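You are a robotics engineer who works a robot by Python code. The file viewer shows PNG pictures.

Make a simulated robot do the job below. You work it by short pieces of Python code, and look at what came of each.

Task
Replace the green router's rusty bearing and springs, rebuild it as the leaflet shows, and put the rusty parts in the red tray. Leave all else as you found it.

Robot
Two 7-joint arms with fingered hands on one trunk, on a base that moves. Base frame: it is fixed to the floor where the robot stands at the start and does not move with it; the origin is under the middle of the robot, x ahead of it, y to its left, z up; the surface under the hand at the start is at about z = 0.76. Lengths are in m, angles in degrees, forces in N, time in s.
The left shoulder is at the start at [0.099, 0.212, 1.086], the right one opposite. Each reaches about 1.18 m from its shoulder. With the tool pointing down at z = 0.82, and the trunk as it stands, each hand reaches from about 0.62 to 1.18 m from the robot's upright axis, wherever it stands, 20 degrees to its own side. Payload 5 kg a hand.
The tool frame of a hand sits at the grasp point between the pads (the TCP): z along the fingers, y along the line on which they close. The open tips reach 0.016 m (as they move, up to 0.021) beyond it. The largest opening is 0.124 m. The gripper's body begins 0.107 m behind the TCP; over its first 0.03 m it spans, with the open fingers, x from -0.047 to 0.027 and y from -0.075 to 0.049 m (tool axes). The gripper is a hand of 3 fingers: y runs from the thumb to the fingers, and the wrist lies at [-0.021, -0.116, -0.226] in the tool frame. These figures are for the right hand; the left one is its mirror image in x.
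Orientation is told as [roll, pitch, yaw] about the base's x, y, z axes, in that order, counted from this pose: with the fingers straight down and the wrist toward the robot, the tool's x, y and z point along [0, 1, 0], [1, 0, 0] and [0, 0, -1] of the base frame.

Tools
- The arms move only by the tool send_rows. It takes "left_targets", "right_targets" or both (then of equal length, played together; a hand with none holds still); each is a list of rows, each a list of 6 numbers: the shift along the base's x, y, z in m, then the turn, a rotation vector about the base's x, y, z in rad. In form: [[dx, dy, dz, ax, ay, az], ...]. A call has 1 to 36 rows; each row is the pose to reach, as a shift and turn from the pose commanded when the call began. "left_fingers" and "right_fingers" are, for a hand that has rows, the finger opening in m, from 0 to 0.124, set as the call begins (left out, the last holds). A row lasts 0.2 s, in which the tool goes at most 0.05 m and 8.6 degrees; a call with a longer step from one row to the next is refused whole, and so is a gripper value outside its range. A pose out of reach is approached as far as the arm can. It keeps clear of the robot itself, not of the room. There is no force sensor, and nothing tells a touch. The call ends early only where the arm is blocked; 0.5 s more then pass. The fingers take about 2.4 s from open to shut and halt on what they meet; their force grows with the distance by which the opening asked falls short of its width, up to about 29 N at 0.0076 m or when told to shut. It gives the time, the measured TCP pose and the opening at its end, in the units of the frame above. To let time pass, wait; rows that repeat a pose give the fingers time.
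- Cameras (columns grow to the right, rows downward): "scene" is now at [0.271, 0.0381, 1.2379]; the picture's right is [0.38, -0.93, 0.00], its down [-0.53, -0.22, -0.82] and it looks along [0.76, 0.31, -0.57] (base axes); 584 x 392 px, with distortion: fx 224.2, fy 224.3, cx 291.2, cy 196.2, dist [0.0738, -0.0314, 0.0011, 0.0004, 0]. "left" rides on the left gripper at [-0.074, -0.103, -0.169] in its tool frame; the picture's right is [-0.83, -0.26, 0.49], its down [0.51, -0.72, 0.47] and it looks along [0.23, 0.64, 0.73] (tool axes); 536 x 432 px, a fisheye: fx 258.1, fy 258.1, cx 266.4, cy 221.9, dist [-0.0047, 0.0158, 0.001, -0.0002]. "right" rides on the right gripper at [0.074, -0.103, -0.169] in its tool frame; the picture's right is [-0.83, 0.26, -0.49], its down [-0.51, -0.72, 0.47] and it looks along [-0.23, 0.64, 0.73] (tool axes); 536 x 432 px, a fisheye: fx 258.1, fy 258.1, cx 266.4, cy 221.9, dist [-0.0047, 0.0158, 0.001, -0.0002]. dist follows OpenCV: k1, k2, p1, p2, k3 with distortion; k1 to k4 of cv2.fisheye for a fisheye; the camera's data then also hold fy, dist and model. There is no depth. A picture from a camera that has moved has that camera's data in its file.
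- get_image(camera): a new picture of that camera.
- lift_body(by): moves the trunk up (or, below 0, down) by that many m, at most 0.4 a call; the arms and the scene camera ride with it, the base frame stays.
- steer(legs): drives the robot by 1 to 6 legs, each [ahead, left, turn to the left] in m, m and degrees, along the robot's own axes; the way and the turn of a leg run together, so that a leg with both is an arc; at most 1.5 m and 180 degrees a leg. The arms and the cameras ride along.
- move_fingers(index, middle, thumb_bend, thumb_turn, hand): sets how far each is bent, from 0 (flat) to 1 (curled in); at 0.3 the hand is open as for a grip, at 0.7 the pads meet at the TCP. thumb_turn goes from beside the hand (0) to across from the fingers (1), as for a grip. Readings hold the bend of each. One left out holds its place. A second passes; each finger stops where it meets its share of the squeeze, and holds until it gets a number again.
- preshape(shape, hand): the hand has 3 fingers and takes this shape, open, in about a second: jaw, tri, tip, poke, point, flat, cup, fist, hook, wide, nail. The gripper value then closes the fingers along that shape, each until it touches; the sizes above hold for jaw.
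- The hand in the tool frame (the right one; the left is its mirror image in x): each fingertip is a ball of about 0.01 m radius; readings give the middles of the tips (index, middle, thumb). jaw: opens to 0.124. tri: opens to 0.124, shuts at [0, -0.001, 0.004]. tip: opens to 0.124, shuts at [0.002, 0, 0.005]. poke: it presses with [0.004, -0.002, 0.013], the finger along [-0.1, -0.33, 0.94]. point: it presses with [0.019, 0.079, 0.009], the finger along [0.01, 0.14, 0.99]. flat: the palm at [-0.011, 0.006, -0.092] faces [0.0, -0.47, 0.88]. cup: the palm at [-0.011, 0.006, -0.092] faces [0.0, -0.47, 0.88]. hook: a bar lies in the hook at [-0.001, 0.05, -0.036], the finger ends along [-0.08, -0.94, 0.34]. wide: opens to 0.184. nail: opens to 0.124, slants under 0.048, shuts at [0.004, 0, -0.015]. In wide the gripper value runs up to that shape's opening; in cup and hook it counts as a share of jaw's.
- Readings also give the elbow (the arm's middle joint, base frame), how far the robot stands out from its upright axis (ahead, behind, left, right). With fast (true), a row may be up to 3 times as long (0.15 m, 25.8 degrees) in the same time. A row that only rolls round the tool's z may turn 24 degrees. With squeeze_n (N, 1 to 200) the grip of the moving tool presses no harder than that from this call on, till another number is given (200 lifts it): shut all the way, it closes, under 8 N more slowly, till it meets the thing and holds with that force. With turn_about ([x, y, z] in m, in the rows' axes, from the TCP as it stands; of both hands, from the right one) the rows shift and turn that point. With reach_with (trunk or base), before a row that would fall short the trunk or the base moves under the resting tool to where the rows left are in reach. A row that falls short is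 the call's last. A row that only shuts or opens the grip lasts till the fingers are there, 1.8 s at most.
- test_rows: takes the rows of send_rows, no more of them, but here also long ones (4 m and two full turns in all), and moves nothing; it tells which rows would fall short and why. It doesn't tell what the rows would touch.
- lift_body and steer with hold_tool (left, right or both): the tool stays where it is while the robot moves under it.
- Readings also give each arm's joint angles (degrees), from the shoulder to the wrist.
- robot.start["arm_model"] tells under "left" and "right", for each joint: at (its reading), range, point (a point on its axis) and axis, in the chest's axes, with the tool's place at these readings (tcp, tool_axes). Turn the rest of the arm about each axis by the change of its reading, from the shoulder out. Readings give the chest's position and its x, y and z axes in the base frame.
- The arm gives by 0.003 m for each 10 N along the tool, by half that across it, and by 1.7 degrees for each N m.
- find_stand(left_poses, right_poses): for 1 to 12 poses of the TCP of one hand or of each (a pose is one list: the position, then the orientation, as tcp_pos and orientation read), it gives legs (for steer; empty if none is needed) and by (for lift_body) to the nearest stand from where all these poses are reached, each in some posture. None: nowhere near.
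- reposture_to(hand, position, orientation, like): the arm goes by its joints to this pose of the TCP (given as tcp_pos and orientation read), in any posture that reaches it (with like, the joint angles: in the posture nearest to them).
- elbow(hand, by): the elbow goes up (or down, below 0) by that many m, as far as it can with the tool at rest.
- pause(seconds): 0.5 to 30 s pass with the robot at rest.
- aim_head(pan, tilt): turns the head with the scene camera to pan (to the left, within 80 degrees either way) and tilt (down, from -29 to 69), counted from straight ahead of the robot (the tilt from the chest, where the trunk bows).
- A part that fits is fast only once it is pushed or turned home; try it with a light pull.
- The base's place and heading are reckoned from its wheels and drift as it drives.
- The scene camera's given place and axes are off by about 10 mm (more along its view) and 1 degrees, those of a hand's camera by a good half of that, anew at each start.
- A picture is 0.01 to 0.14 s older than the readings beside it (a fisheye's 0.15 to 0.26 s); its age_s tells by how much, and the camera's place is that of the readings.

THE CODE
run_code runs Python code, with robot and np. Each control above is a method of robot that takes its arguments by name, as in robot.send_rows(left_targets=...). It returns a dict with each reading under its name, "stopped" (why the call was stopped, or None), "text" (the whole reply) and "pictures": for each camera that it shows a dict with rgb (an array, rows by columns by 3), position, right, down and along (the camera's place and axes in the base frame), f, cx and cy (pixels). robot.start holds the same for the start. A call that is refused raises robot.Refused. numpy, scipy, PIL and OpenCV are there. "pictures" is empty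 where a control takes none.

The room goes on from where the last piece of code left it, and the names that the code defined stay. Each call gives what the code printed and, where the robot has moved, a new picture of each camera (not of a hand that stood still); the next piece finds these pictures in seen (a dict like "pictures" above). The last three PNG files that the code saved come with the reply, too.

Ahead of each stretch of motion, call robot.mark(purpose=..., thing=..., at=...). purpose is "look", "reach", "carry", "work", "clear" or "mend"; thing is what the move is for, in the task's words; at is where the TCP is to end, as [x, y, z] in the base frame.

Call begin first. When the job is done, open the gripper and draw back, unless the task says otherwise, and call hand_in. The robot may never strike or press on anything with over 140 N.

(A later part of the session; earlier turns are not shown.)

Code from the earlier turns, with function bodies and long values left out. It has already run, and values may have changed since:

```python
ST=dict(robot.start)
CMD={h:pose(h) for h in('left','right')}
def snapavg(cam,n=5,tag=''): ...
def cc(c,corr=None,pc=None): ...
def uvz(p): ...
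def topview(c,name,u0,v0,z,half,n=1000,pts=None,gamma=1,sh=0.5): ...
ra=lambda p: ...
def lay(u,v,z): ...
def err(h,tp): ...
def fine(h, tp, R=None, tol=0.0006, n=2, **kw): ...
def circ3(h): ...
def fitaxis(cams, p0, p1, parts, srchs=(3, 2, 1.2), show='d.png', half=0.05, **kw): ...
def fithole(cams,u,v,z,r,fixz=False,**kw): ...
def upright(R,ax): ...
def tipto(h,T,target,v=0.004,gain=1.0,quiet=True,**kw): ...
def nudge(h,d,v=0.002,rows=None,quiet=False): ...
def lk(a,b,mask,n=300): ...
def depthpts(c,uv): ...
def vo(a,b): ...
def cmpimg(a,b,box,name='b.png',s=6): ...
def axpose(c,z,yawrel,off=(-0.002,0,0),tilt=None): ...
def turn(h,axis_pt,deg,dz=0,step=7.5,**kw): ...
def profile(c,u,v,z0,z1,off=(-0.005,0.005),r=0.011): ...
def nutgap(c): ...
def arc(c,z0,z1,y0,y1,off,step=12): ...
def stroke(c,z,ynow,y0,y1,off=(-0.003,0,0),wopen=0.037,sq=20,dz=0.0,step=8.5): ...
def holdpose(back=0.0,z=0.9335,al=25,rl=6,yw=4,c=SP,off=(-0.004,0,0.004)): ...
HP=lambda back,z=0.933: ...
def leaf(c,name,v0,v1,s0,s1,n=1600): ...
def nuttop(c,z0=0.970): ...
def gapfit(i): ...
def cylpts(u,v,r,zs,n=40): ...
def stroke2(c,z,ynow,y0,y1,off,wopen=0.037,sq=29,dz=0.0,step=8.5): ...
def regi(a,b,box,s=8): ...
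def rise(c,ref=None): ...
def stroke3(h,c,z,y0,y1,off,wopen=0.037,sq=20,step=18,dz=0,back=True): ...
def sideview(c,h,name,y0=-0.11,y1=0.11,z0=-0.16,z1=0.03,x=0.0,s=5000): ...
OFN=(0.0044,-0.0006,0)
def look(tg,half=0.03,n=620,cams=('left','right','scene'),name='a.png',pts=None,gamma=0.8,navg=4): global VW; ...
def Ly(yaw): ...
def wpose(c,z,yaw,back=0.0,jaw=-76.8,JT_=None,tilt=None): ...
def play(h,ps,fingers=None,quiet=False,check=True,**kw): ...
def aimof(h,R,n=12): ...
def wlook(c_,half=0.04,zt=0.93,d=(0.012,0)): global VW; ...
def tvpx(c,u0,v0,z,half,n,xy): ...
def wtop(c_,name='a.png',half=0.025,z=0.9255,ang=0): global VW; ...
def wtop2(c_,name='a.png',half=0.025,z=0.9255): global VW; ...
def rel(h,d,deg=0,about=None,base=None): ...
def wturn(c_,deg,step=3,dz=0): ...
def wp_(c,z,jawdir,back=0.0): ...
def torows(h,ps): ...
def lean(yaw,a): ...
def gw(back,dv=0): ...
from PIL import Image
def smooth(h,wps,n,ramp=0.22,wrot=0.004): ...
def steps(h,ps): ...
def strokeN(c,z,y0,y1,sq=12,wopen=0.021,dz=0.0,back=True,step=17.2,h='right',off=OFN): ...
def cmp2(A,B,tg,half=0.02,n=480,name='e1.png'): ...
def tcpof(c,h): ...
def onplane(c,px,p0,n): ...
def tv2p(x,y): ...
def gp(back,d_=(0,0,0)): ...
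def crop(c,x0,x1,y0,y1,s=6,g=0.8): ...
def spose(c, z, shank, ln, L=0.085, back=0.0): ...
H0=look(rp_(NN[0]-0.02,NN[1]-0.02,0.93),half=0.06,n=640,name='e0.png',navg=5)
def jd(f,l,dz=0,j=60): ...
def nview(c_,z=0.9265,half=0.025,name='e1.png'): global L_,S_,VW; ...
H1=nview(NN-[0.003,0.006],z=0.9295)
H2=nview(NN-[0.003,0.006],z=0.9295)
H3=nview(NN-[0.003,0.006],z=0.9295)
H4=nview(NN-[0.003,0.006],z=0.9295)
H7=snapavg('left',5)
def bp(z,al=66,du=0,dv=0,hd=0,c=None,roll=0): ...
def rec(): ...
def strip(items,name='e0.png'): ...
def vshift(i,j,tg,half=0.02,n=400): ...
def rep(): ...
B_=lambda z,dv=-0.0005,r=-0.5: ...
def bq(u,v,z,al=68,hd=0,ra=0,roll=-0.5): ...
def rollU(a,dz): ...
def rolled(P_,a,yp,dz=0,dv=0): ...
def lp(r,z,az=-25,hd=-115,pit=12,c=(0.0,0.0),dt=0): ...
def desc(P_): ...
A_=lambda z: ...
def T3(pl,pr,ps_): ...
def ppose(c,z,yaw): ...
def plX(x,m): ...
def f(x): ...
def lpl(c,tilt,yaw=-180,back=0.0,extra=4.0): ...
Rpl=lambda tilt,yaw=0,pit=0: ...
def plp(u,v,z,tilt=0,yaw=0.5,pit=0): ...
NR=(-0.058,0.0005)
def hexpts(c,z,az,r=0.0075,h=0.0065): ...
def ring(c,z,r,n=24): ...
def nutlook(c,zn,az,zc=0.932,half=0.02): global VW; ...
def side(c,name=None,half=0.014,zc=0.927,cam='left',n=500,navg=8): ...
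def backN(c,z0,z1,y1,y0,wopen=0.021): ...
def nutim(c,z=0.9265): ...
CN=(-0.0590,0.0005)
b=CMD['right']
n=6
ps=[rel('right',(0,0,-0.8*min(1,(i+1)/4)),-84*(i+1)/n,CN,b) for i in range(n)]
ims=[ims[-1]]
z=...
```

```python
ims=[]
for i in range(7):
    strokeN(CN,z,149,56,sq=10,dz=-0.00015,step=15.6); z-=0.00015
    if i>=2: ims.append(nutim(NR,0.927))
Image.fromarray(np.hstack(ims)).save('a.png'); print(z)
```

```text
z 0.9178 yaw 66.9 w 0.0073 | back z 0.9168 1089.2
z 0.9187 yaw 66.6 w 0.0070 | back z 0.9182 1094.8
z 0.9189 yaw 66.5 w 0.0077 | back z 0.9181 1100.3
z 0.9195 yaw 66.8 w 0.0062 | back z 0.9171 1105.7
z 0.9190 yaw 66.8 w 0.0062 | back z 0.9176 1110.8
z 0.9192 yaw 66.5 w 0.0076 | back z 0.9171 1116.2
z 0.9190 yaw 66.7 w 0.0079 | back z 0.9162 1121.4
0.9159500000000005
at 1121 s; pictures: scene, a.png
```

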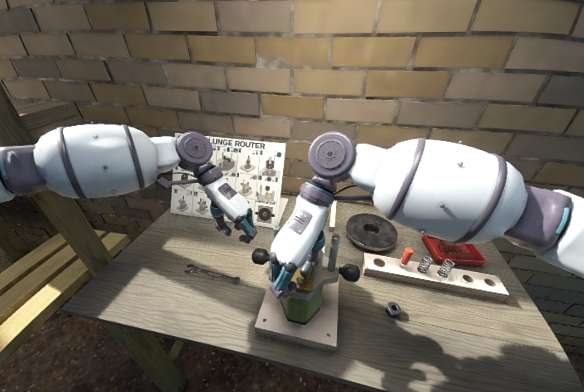

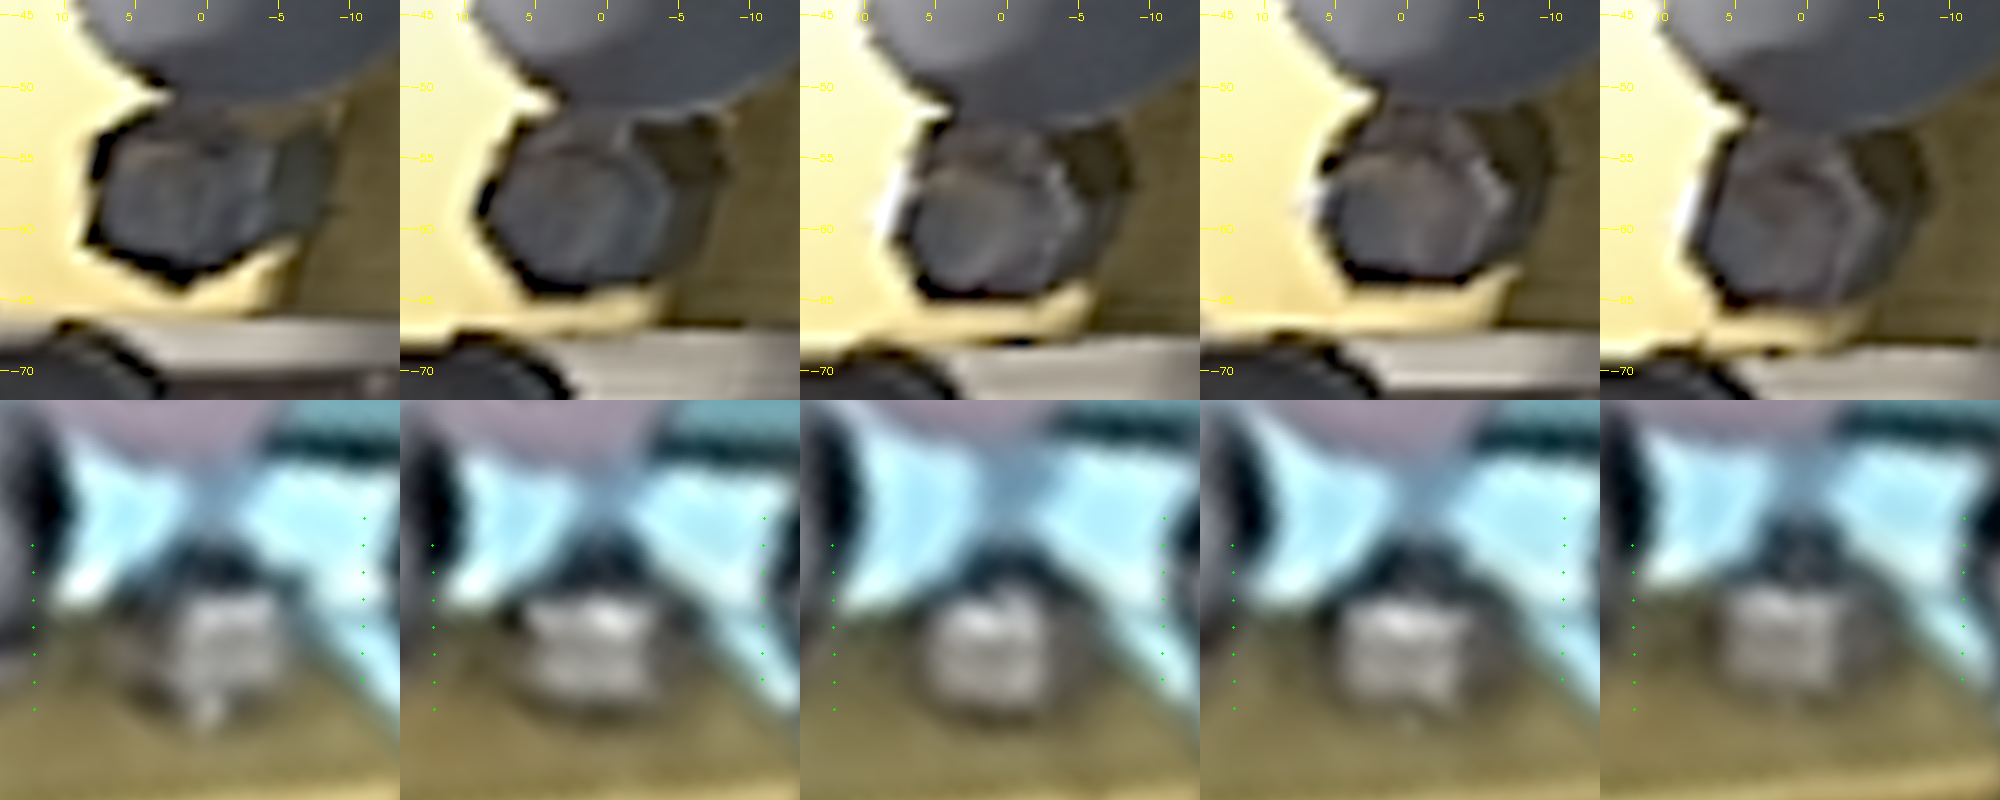

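```python
ims=[ims[-1]]
play('right',arc(CN,z,z,149,128,OFN,12),quiet=True)
strokeN(CN,z,128,96,sq=14,step=11,back=False); print(ST['right_fingertips'])
play('right',[CMD['right'],CMD['right']],fingers=0.021,quiet=True)
ims.append(nutim(NR,0.927))
Image.fromarray(np.hstack(ims)).save('a.png')
nutlook(NR,0.92,38,zc=0.927)
```

```text
z 0.9180 yaw 106.6 w 0.0053 | back z 0.9180 1124.2
[[0.0057, 0.0122, -0.0132], [-0.0131, -0.0036, -0.0643], [0.0013, -0.014, -0.0173]]
at 1126 s; pictures: scene, right, a.png, e0.png
```

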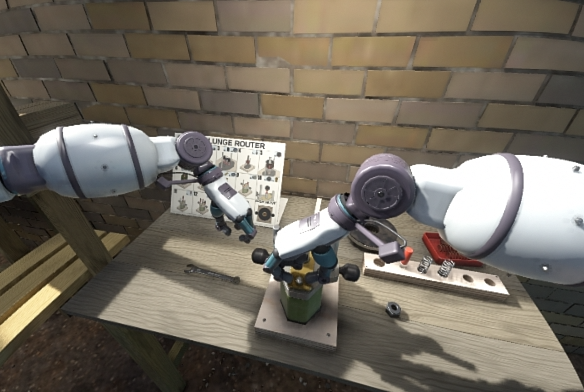

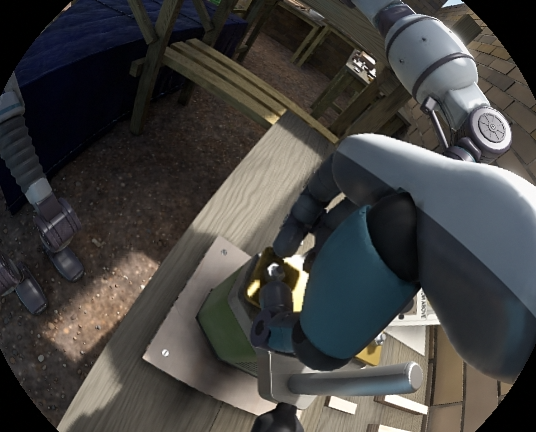

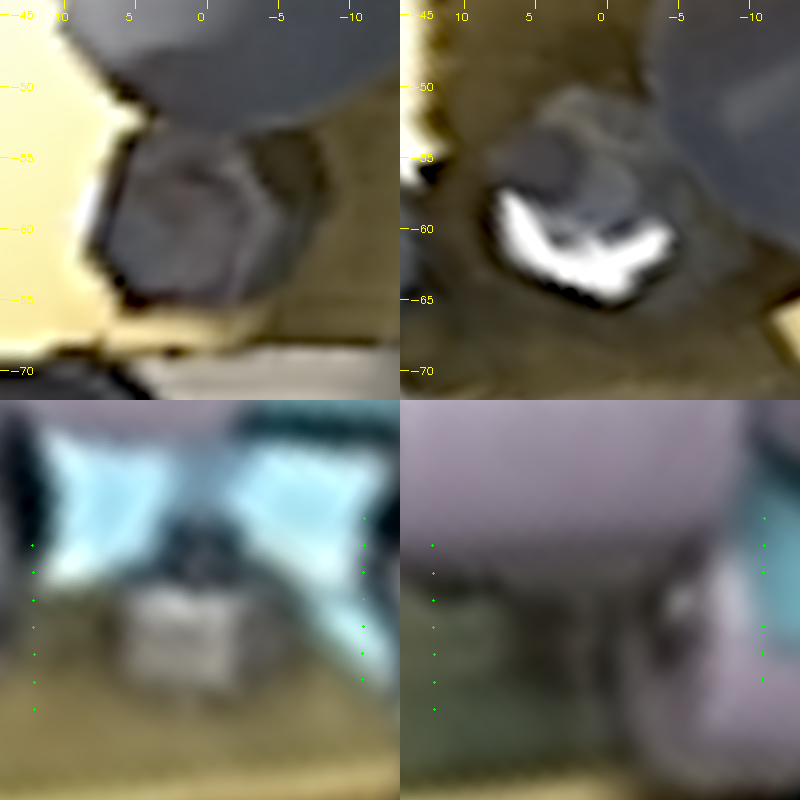

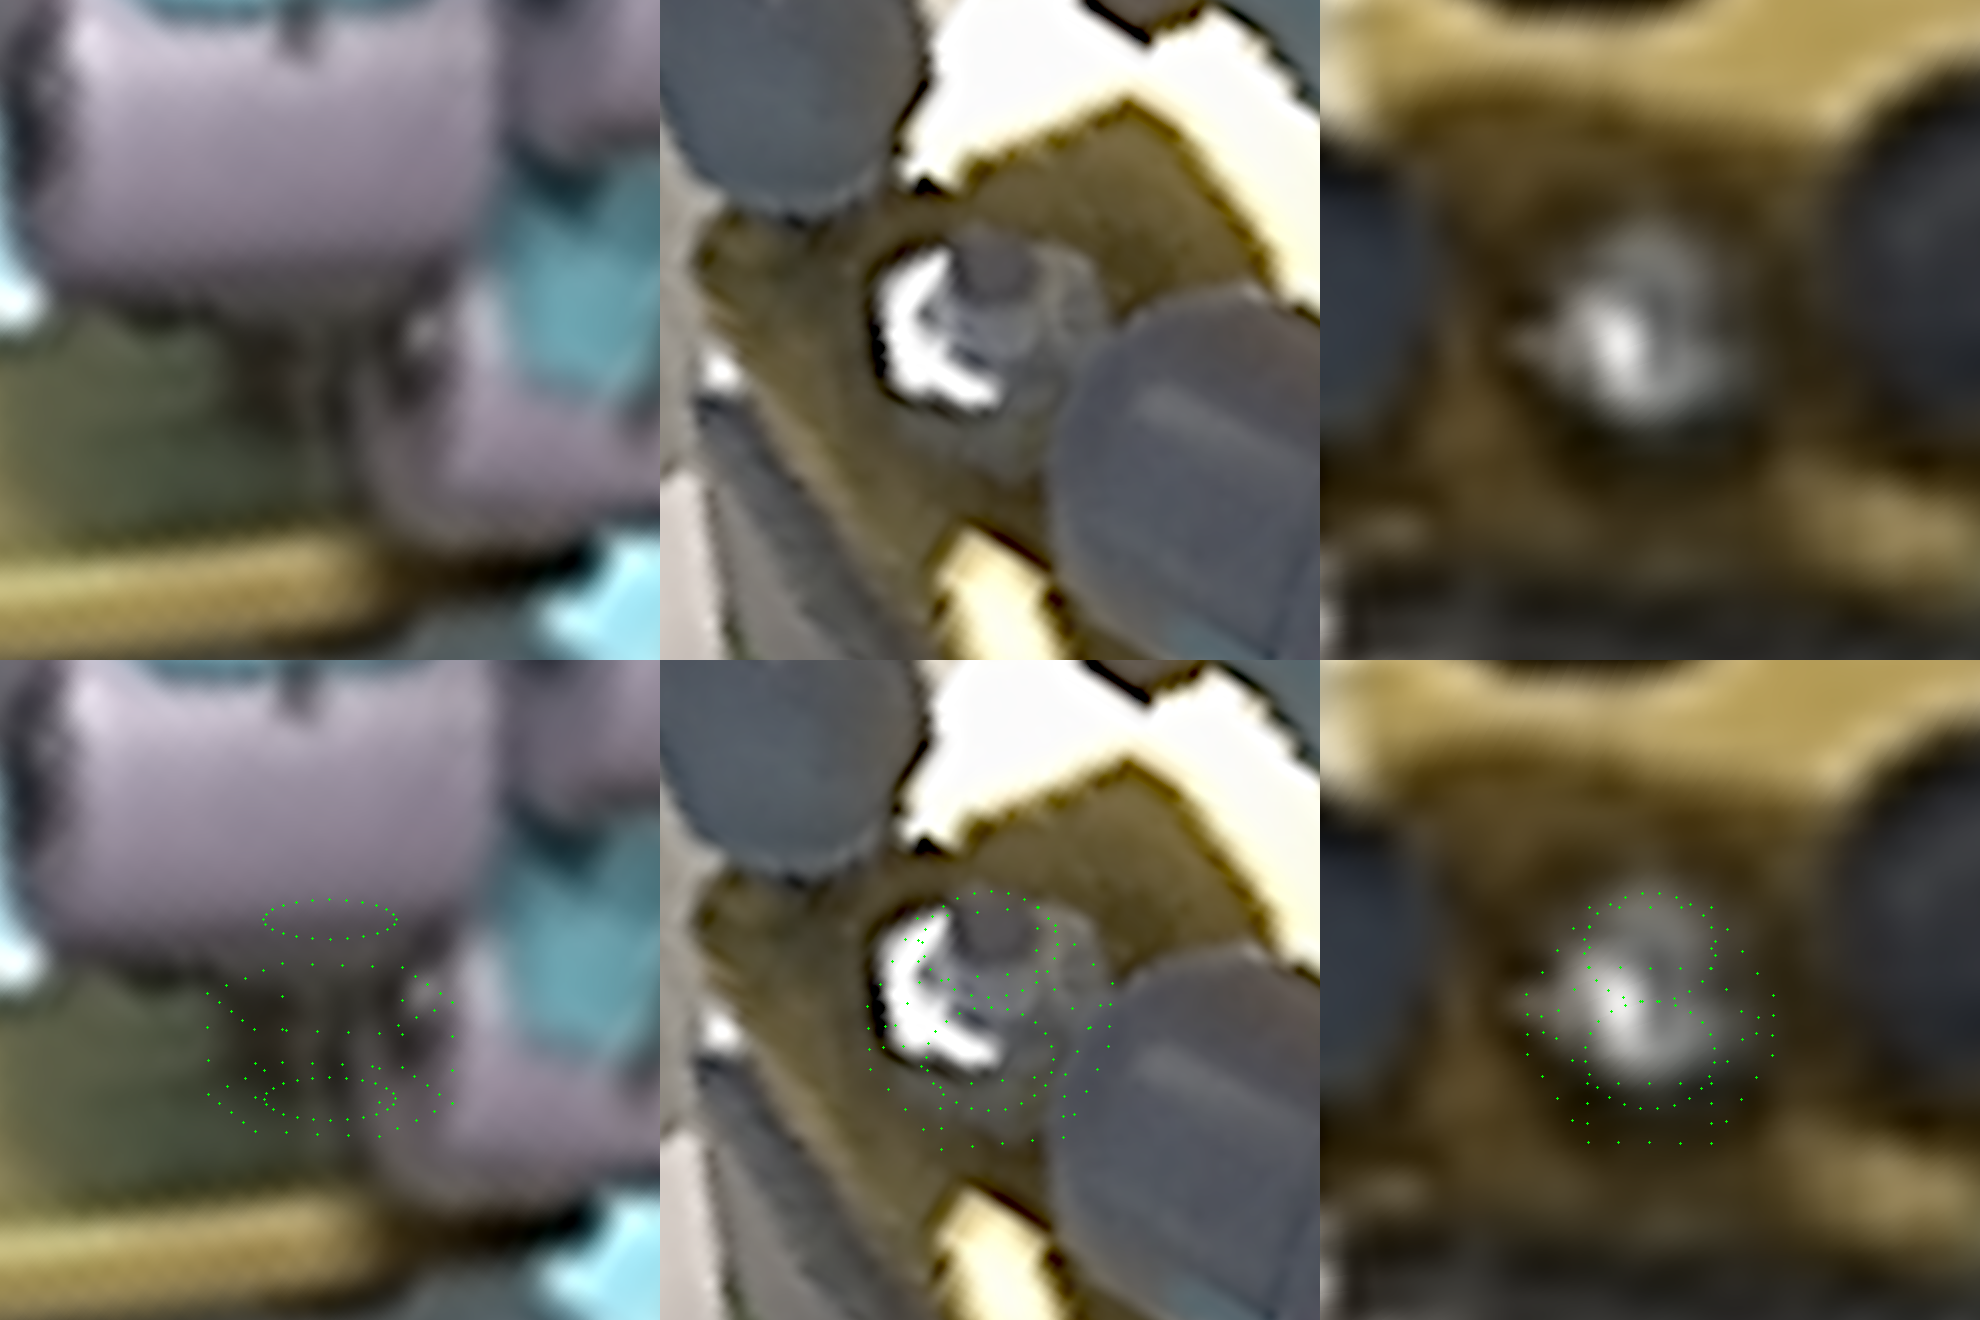

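```python
ims=[ims[-1]]
play('right',arc(CN,z,z,96,149,OFN,17.7),quiet=True)
ims.append(nutim(NR,0.9265))
strokeN(CN,z,149,56,sq=14,step=15.6)
ims.append(nutim(NR,0.9265))
Image.fromarray(np.hstack(ims)).save('a.png')
```

```text
z 0.9180 yaw 66.5 w 0.0063 | back z 0.9163 1132.4
at 1132 s; pictures: scene, right, a.png
```

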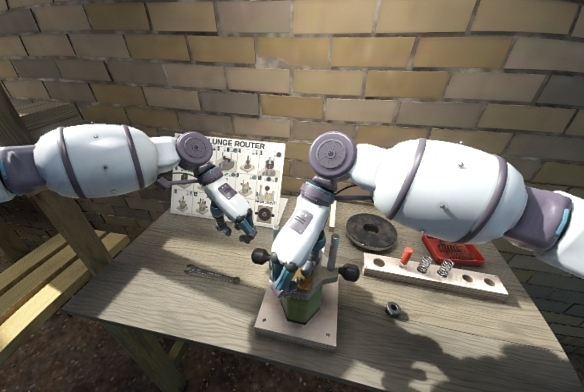

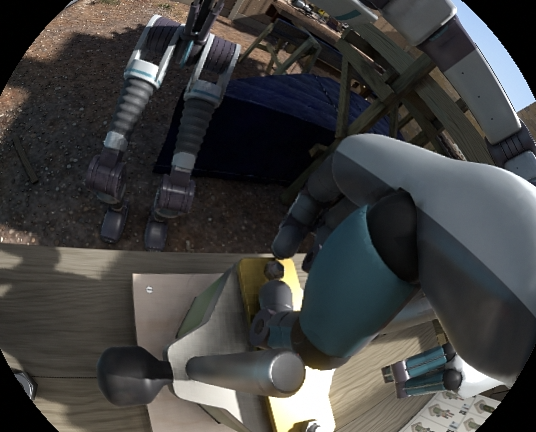

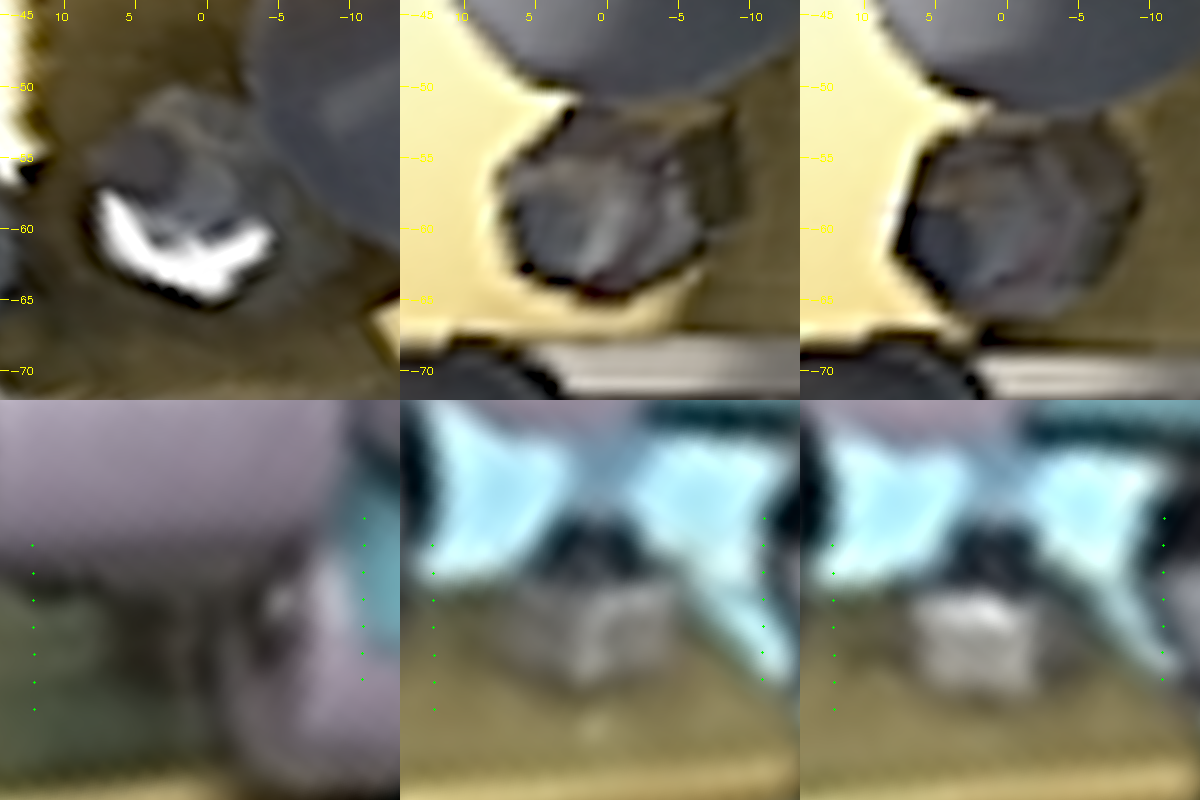

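```python
ims=[ims[-1]]
play('right',arc(CN,z,z,149,128,OFN,12),quiet=True)
strokeN(CN,z,128,94,sq=14,step=11.5,back=False); print(ST['right_fingertips'])
play('right',[CMD['right']]+arc(CN,z,z,94,149,OFN,14),fingers=0.021,quiet=True)
ims.append(nutim(NR,0.9265))
Image.fromarray(np.hstack(ims)).save('a.png')
```

```text
z 0.9180 yaw 105.0 w 0.0070 | back z 0.9180 1135.2
[[0.0065, 0.0135, -0.0141], [-0.013, -0.004, -0.066], [0.0024, -0.0151, -0.017]]
at 1138 s; pictures: scene, a.png
```

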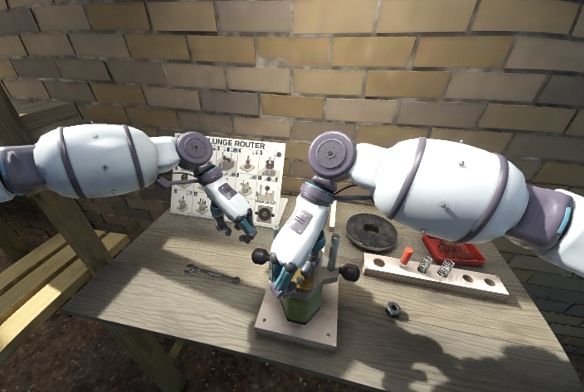

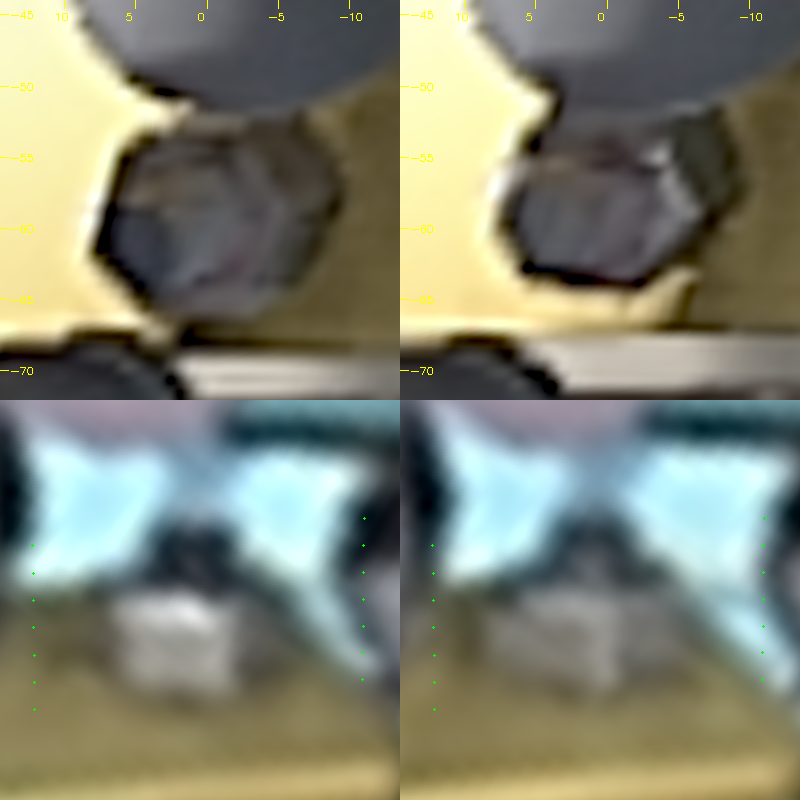

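```python
ims=[ims[-1]]
strokeN(CN,z,149,56,sq=14,step=15.6)
ims.append(nutim(NR,0.9265))
Image.fromarray(np.hstack(ims)).save('a.png')
```

```text
z 0.9198 yaw 66.5 w 0.0050 | back z 0.9167 1143.0
at 1143 s; pictures: scene, a.png
```

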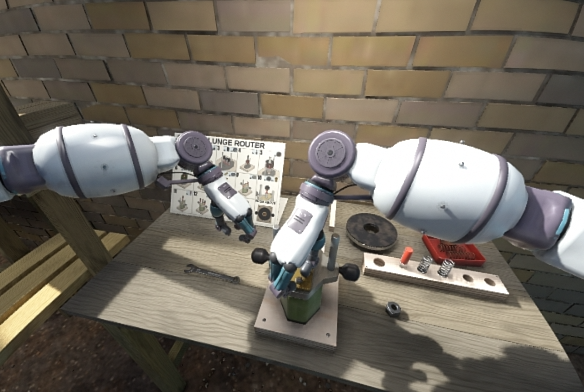

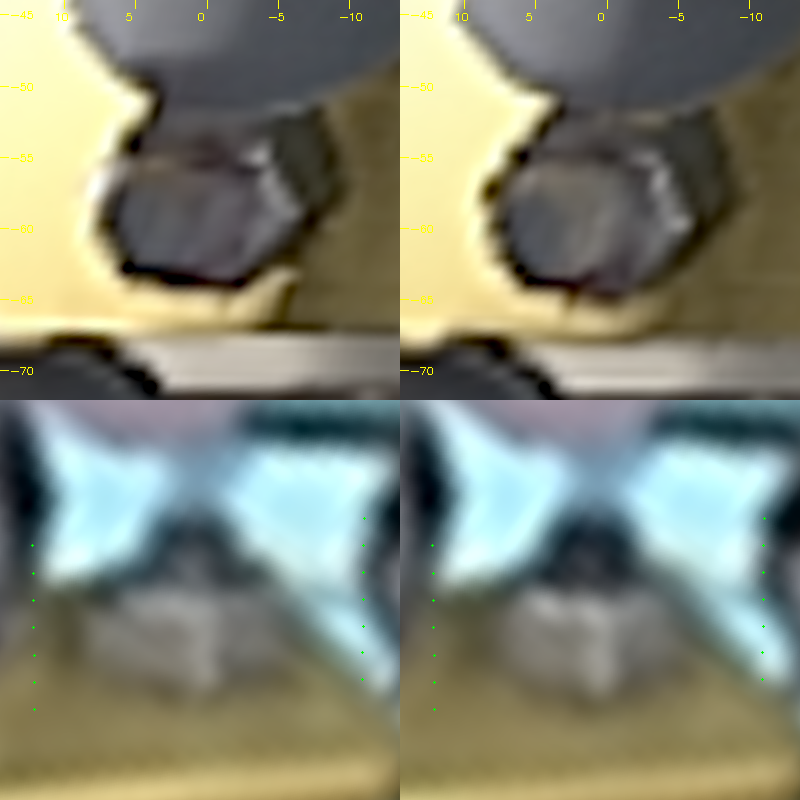

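```python
import linecache
fn=spose.__code__.co_filename; print(fn, nutim.__code__.co_filename, wp_.__code__.co_filename, nview.__code__.co_filename)
ks=[k for k in linecache.cache if k[:4]==fn[:4]]; print(len(ks),ks[:3],ks[-3:])
```

```text
code193 code316 code145 code197
332 ['code0', 'code1', 'code2'] ['code329', 'code330', 'code331']
at 1143 s; pictures: none, as the robot has not moved
```

```python
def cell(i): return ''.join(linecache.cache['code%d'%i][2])
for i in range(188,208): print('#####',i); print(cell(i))
```

```text
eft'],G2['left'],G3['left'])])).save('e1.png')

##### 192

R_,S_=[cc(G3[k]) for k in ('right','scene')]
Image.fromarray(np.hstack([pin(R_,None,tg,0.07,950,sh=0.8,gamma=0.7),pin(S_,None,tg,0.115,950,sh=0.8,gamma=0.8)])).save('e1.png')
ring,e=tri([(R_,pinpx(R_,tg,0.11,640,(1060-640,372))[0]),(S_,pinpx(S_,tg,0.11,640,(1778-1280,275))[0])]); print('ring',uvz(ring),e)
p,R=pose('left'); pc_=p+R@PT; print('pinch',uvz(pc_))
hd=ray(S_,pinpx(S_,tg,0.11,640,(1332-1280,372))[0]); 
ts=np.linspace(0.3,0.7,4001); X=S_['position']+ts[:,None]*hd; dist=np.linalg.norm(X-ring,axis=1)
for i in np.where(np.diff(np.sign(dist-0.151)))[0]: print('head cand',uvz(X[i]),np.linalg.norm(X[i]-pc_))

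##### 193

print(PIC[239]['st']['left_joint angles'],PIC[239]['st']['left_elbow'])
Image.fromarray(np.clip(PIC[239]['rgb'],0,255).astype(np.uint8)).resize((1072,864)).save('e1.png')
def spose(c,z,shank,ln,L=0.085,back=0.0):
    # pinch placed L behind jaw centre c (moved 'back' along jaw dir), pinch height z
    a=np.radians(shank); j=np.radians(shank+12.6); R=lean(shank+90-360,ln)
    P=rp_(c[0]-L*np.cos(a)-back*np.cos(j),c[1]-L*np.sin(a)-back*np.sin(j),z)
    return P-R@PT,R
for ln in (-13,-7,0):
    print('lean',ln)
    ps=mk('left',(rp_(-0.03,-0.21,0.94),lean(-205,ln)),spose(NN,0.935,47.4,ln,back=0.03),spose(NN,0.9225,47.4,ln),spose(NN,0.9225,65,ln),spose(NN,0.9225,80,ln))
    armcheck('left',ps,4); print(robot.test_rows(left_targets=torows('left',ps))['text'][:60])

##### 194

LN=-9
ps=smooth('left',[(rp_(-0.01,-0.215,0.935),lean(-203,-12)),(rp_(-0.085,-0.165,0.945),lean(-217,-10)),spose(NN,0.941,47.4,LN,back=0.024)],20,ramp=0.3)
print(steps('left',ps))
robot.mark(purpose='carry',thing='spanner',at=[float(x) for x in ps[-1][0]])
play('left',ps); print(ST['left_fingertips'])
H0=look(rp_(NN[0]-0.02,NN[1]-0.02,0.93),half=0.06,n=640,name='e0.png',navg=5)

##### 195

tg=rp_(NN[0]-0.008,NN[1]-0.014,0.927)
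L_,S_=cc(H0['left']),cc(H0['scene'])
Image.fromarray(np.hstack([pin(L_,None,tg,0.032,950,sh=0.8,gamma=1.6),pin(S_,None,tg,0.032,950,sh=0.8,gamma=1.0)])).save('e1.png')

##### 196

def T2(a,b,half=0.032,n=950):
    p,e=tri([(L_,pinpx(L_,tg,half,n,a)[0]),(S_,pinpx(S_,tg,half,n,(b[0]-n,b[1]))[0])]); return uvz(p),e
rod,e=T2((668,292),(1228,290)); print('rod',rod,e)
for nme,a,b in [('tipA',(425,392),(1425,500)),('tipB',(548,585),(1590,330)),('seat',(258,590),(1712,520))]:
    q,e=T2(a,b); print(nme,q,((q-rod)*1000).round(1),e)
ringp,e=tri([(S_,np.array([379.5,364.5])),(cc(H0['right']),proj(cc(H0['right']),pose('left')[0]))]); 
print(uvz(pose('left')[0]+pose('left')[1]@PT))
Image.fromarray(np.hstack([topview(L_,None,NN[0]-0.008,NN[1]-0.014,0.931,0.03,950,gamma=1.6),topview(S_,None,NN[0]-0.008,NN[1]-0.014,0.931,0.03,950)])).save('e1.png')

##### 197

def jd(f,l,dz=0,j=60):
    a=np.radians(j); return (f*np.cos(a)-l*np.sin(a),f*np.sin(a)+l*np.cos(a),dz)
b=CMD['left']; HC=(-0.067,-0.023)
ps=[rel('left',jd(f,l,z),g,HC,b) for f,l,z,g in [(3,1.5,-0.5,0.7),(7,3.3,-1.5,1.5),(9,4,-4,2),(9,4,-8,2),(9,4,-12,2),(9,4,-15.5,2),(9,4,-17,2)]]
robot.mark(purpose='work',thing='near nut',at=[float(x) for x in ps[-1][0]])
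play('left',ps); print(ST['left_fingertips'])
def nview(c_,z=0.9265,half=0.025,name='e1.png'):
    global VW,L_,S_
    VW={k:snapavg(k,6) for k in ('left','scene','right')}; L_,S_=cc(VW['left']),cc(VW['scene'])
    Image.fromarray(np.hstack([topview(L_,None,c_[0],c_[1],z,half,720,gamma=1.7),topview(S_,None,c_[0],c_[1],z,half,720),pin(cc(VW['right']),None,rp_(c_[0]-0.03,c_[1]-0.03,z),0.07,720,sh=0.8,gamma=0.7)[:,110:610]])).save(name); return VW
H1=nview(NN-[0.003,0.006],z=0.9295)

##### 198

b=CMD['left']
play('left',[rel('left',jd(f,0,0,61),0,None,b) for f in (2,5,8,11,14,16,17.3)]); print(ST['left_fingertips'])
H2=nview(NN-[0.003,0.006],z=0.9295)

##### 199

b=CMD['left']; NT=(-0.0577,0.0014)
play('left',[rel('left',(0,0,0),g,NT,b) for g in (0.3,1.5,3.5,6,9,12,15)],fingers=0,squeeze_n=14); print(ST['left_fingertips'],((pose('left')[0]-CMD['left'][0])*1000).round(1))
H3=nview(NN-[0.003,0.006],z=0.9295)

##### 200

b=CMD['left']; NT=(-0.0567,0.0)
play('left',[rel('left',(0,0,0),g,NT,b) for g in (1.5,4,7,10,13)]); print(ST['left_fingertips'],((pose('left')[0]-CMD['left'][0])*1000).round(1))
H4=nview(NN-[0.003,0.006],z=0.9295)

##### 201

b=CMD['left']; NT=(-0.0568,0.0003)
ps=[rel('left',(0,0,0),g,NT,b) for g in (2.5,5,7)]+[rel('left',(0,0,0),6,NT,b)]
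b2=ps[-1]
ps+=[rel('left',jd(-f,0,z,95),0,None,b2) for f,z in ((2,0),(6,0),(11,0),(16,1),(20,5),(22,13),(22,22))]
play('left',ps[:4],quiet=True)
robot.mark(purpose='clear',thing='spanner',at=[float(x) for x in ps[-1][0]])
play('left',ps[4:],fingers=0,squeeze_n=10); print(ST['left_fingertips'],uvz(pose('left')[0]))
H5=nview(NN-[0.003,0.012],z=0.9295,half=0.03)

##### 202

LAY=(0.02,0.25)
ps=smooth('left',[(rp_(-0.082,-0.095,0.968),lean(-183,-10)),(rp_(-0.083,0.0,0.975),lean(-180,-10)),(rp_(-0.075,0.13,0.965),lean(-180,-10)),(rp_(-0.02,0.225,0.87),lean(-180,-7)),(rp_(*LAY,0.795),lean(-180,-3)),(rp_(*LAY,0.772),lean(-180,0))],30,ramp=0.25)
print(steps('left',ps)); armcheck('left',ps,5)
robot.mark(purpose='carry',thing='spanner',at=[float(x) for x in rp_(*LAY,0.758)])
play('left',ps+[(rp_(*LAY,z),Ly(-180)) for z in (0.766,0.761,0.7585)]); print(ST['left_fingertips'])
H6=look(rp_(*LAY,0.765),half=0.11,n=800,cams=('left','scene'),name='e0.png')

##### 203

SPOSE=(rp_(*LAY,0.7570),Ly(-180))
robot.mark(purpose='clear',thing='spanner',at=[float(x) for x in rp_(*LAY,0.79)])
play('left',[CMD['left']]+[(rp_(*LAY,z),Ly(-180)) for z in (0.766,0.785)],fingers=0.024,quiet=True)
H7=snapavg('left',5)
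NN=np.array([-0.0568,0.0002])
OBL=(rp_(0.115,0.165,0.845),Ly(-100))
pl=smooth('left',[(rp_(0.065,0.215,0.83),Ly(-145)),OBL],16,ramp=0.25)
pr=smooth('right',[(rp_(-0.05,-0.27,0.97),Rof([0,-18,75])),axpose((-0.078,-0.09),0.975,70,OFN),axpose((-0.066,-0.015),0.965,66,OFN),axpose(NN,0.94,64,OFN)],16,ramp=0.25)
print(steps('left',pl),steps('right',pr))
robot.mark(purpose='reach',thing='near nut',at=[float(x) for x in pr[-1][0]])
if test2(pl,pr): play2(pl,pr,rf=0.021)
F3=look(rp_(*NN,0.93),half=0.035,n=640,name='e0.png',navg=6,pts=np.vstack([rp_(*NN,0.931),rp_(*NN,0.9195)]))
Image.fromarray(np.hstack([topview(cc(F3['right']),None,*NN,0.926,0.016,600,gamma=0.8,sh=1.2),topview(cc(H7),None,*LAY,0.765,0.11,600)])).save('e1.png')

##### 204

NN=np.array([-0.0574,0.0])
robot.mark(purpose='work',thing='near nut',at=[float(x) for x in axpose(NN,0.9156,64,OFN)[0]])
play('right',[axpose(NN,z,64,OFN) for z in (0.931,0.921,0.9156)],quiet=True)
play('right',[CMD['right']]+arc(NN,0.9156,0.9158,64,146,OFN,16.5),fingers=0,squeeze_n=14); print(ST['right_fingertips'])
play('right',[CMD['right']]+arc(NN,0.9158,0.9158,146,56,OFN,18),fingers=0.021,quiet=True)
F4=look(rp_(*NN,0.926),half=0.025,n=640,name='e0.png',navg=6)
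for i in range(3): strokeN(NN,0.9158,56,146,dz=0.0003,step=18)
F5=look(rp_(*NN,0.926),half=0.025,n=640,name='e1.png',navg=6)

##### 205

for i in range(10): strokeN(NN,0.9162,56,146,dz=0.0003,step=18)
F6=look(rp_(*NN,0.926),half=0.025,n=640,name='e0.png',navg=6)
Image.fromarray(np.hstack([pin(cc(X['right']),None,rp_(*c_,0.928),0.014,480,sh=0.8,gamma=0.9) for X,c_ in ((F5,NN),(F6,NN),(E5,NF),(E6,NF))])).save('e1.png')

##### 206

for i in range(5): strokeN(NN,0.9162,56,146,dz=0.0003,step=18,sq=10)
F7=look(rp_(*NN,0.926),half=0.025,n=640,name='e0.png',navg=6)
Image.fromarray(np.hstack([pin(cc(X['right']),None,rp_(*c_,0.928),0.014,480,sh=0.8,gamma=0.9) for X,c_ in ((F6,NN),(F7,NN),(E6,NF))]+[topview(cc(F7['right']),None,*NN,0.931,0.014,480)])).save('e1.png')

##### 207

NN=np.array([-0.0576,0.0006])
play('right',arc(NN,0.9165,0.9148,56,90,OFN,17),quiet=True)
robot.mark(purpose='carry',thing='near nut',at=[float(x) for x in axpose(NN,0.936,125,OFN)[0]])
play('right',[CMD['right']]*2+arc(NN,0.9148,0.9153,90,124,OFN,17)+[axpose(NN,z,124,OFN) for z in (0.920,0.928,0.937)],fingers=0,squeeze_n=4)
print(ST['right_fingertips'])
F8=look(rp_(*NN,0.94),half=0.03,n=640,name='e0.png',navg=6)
at 1143 s; pictures: none, as the robot has not moved
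```

```python
def tv3(H,c_=(-0.0607,-0.0046),z=0.9295,half=0.025,n=480):
    return np.vstack([topview(cc(H['left']),None,c_[0],c_[1],z,half,n,gamma=1.7),topview(cc(H['scene']),None,c_[0],c_[1],z,half,n)])
Image.fromarray(np.hstack([tv3(H) for H in (H1,H2,H3,H4)])).save('a.png')
for H in (H0,H1,H2,H3,H4):
    s=H['left']['st']; print(uvz(np.array(s['left_tcp_pos'])).round(4),s['left_orientation'],s['left_fingertips'],s['left_joint angles'])
Lc=snapavg('left',6)
Image.fromarray(np.hstack([topview(cc(Lc),None,0.02,0.265,0.765,0.1,950,gamma=1.2),topview(cc(H7),None,0.02,0.265,0.765,0.1,950,gamma=1.2)])).save('b.png')
```

```text
[-0.1303 -0.0832  0.9336] [-8.7, 0.2, 148.2] [[-0.0057, 0.0099, -0.0127], [0.0138, -0.0027, -0.071], [-0.0035, -0.0153, -0.0167]] [133.6, 22.5, -99.7, 121.7, 126.1, -102.4, -110.2]
[-0.1288 -0.0767  0.9157] [-8.9, 0.2, 149.9] [[-0.0057, 0.0099, -0.0127], [0.0125, -0.0026, -0.0671], [-0.0035, -0.0156, -0.0164]] [132.8, 23.6, -101.2, 122.1, 124.7, -101.1, -109.8]
[-0.1203 -0.0609  0.9153] [-8.9, 0.2, 149.9] [[-0.0059, 0.0106, -0.0151], [0.0127, -0.0038, -0.0651], [-0.0035, -0.0156, -0.0164]] [132.6, 25.8, -101.2, 122.7, 123.9, -102.1, -111.0]
[-0.1038 -0.0731  0.9156] [-9.1, 0.2, 165.3] [[-0.0063, 0.0116, -0.0133], [0.0135, -0.0041, -0.0627], [-0.0036, -0.0148, -0.0167]] [131.9, 27.2, -101.3, 117.6, 127.1, -98.1, -102.9]
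[-0.084  -0.0837  0.916 ] [-9.1, 0.1, 177.9] [[-0.0064, 0.0114, -0.0139], [0.0135, -0.0041, -0.0627], [-0.0024, -0.0152, -0.0158]] [132.9, 28.7, -102.6, 113.7, 130.1, -93.6, -97.5]
at 1143 s; pictures: a.png, b.png
```

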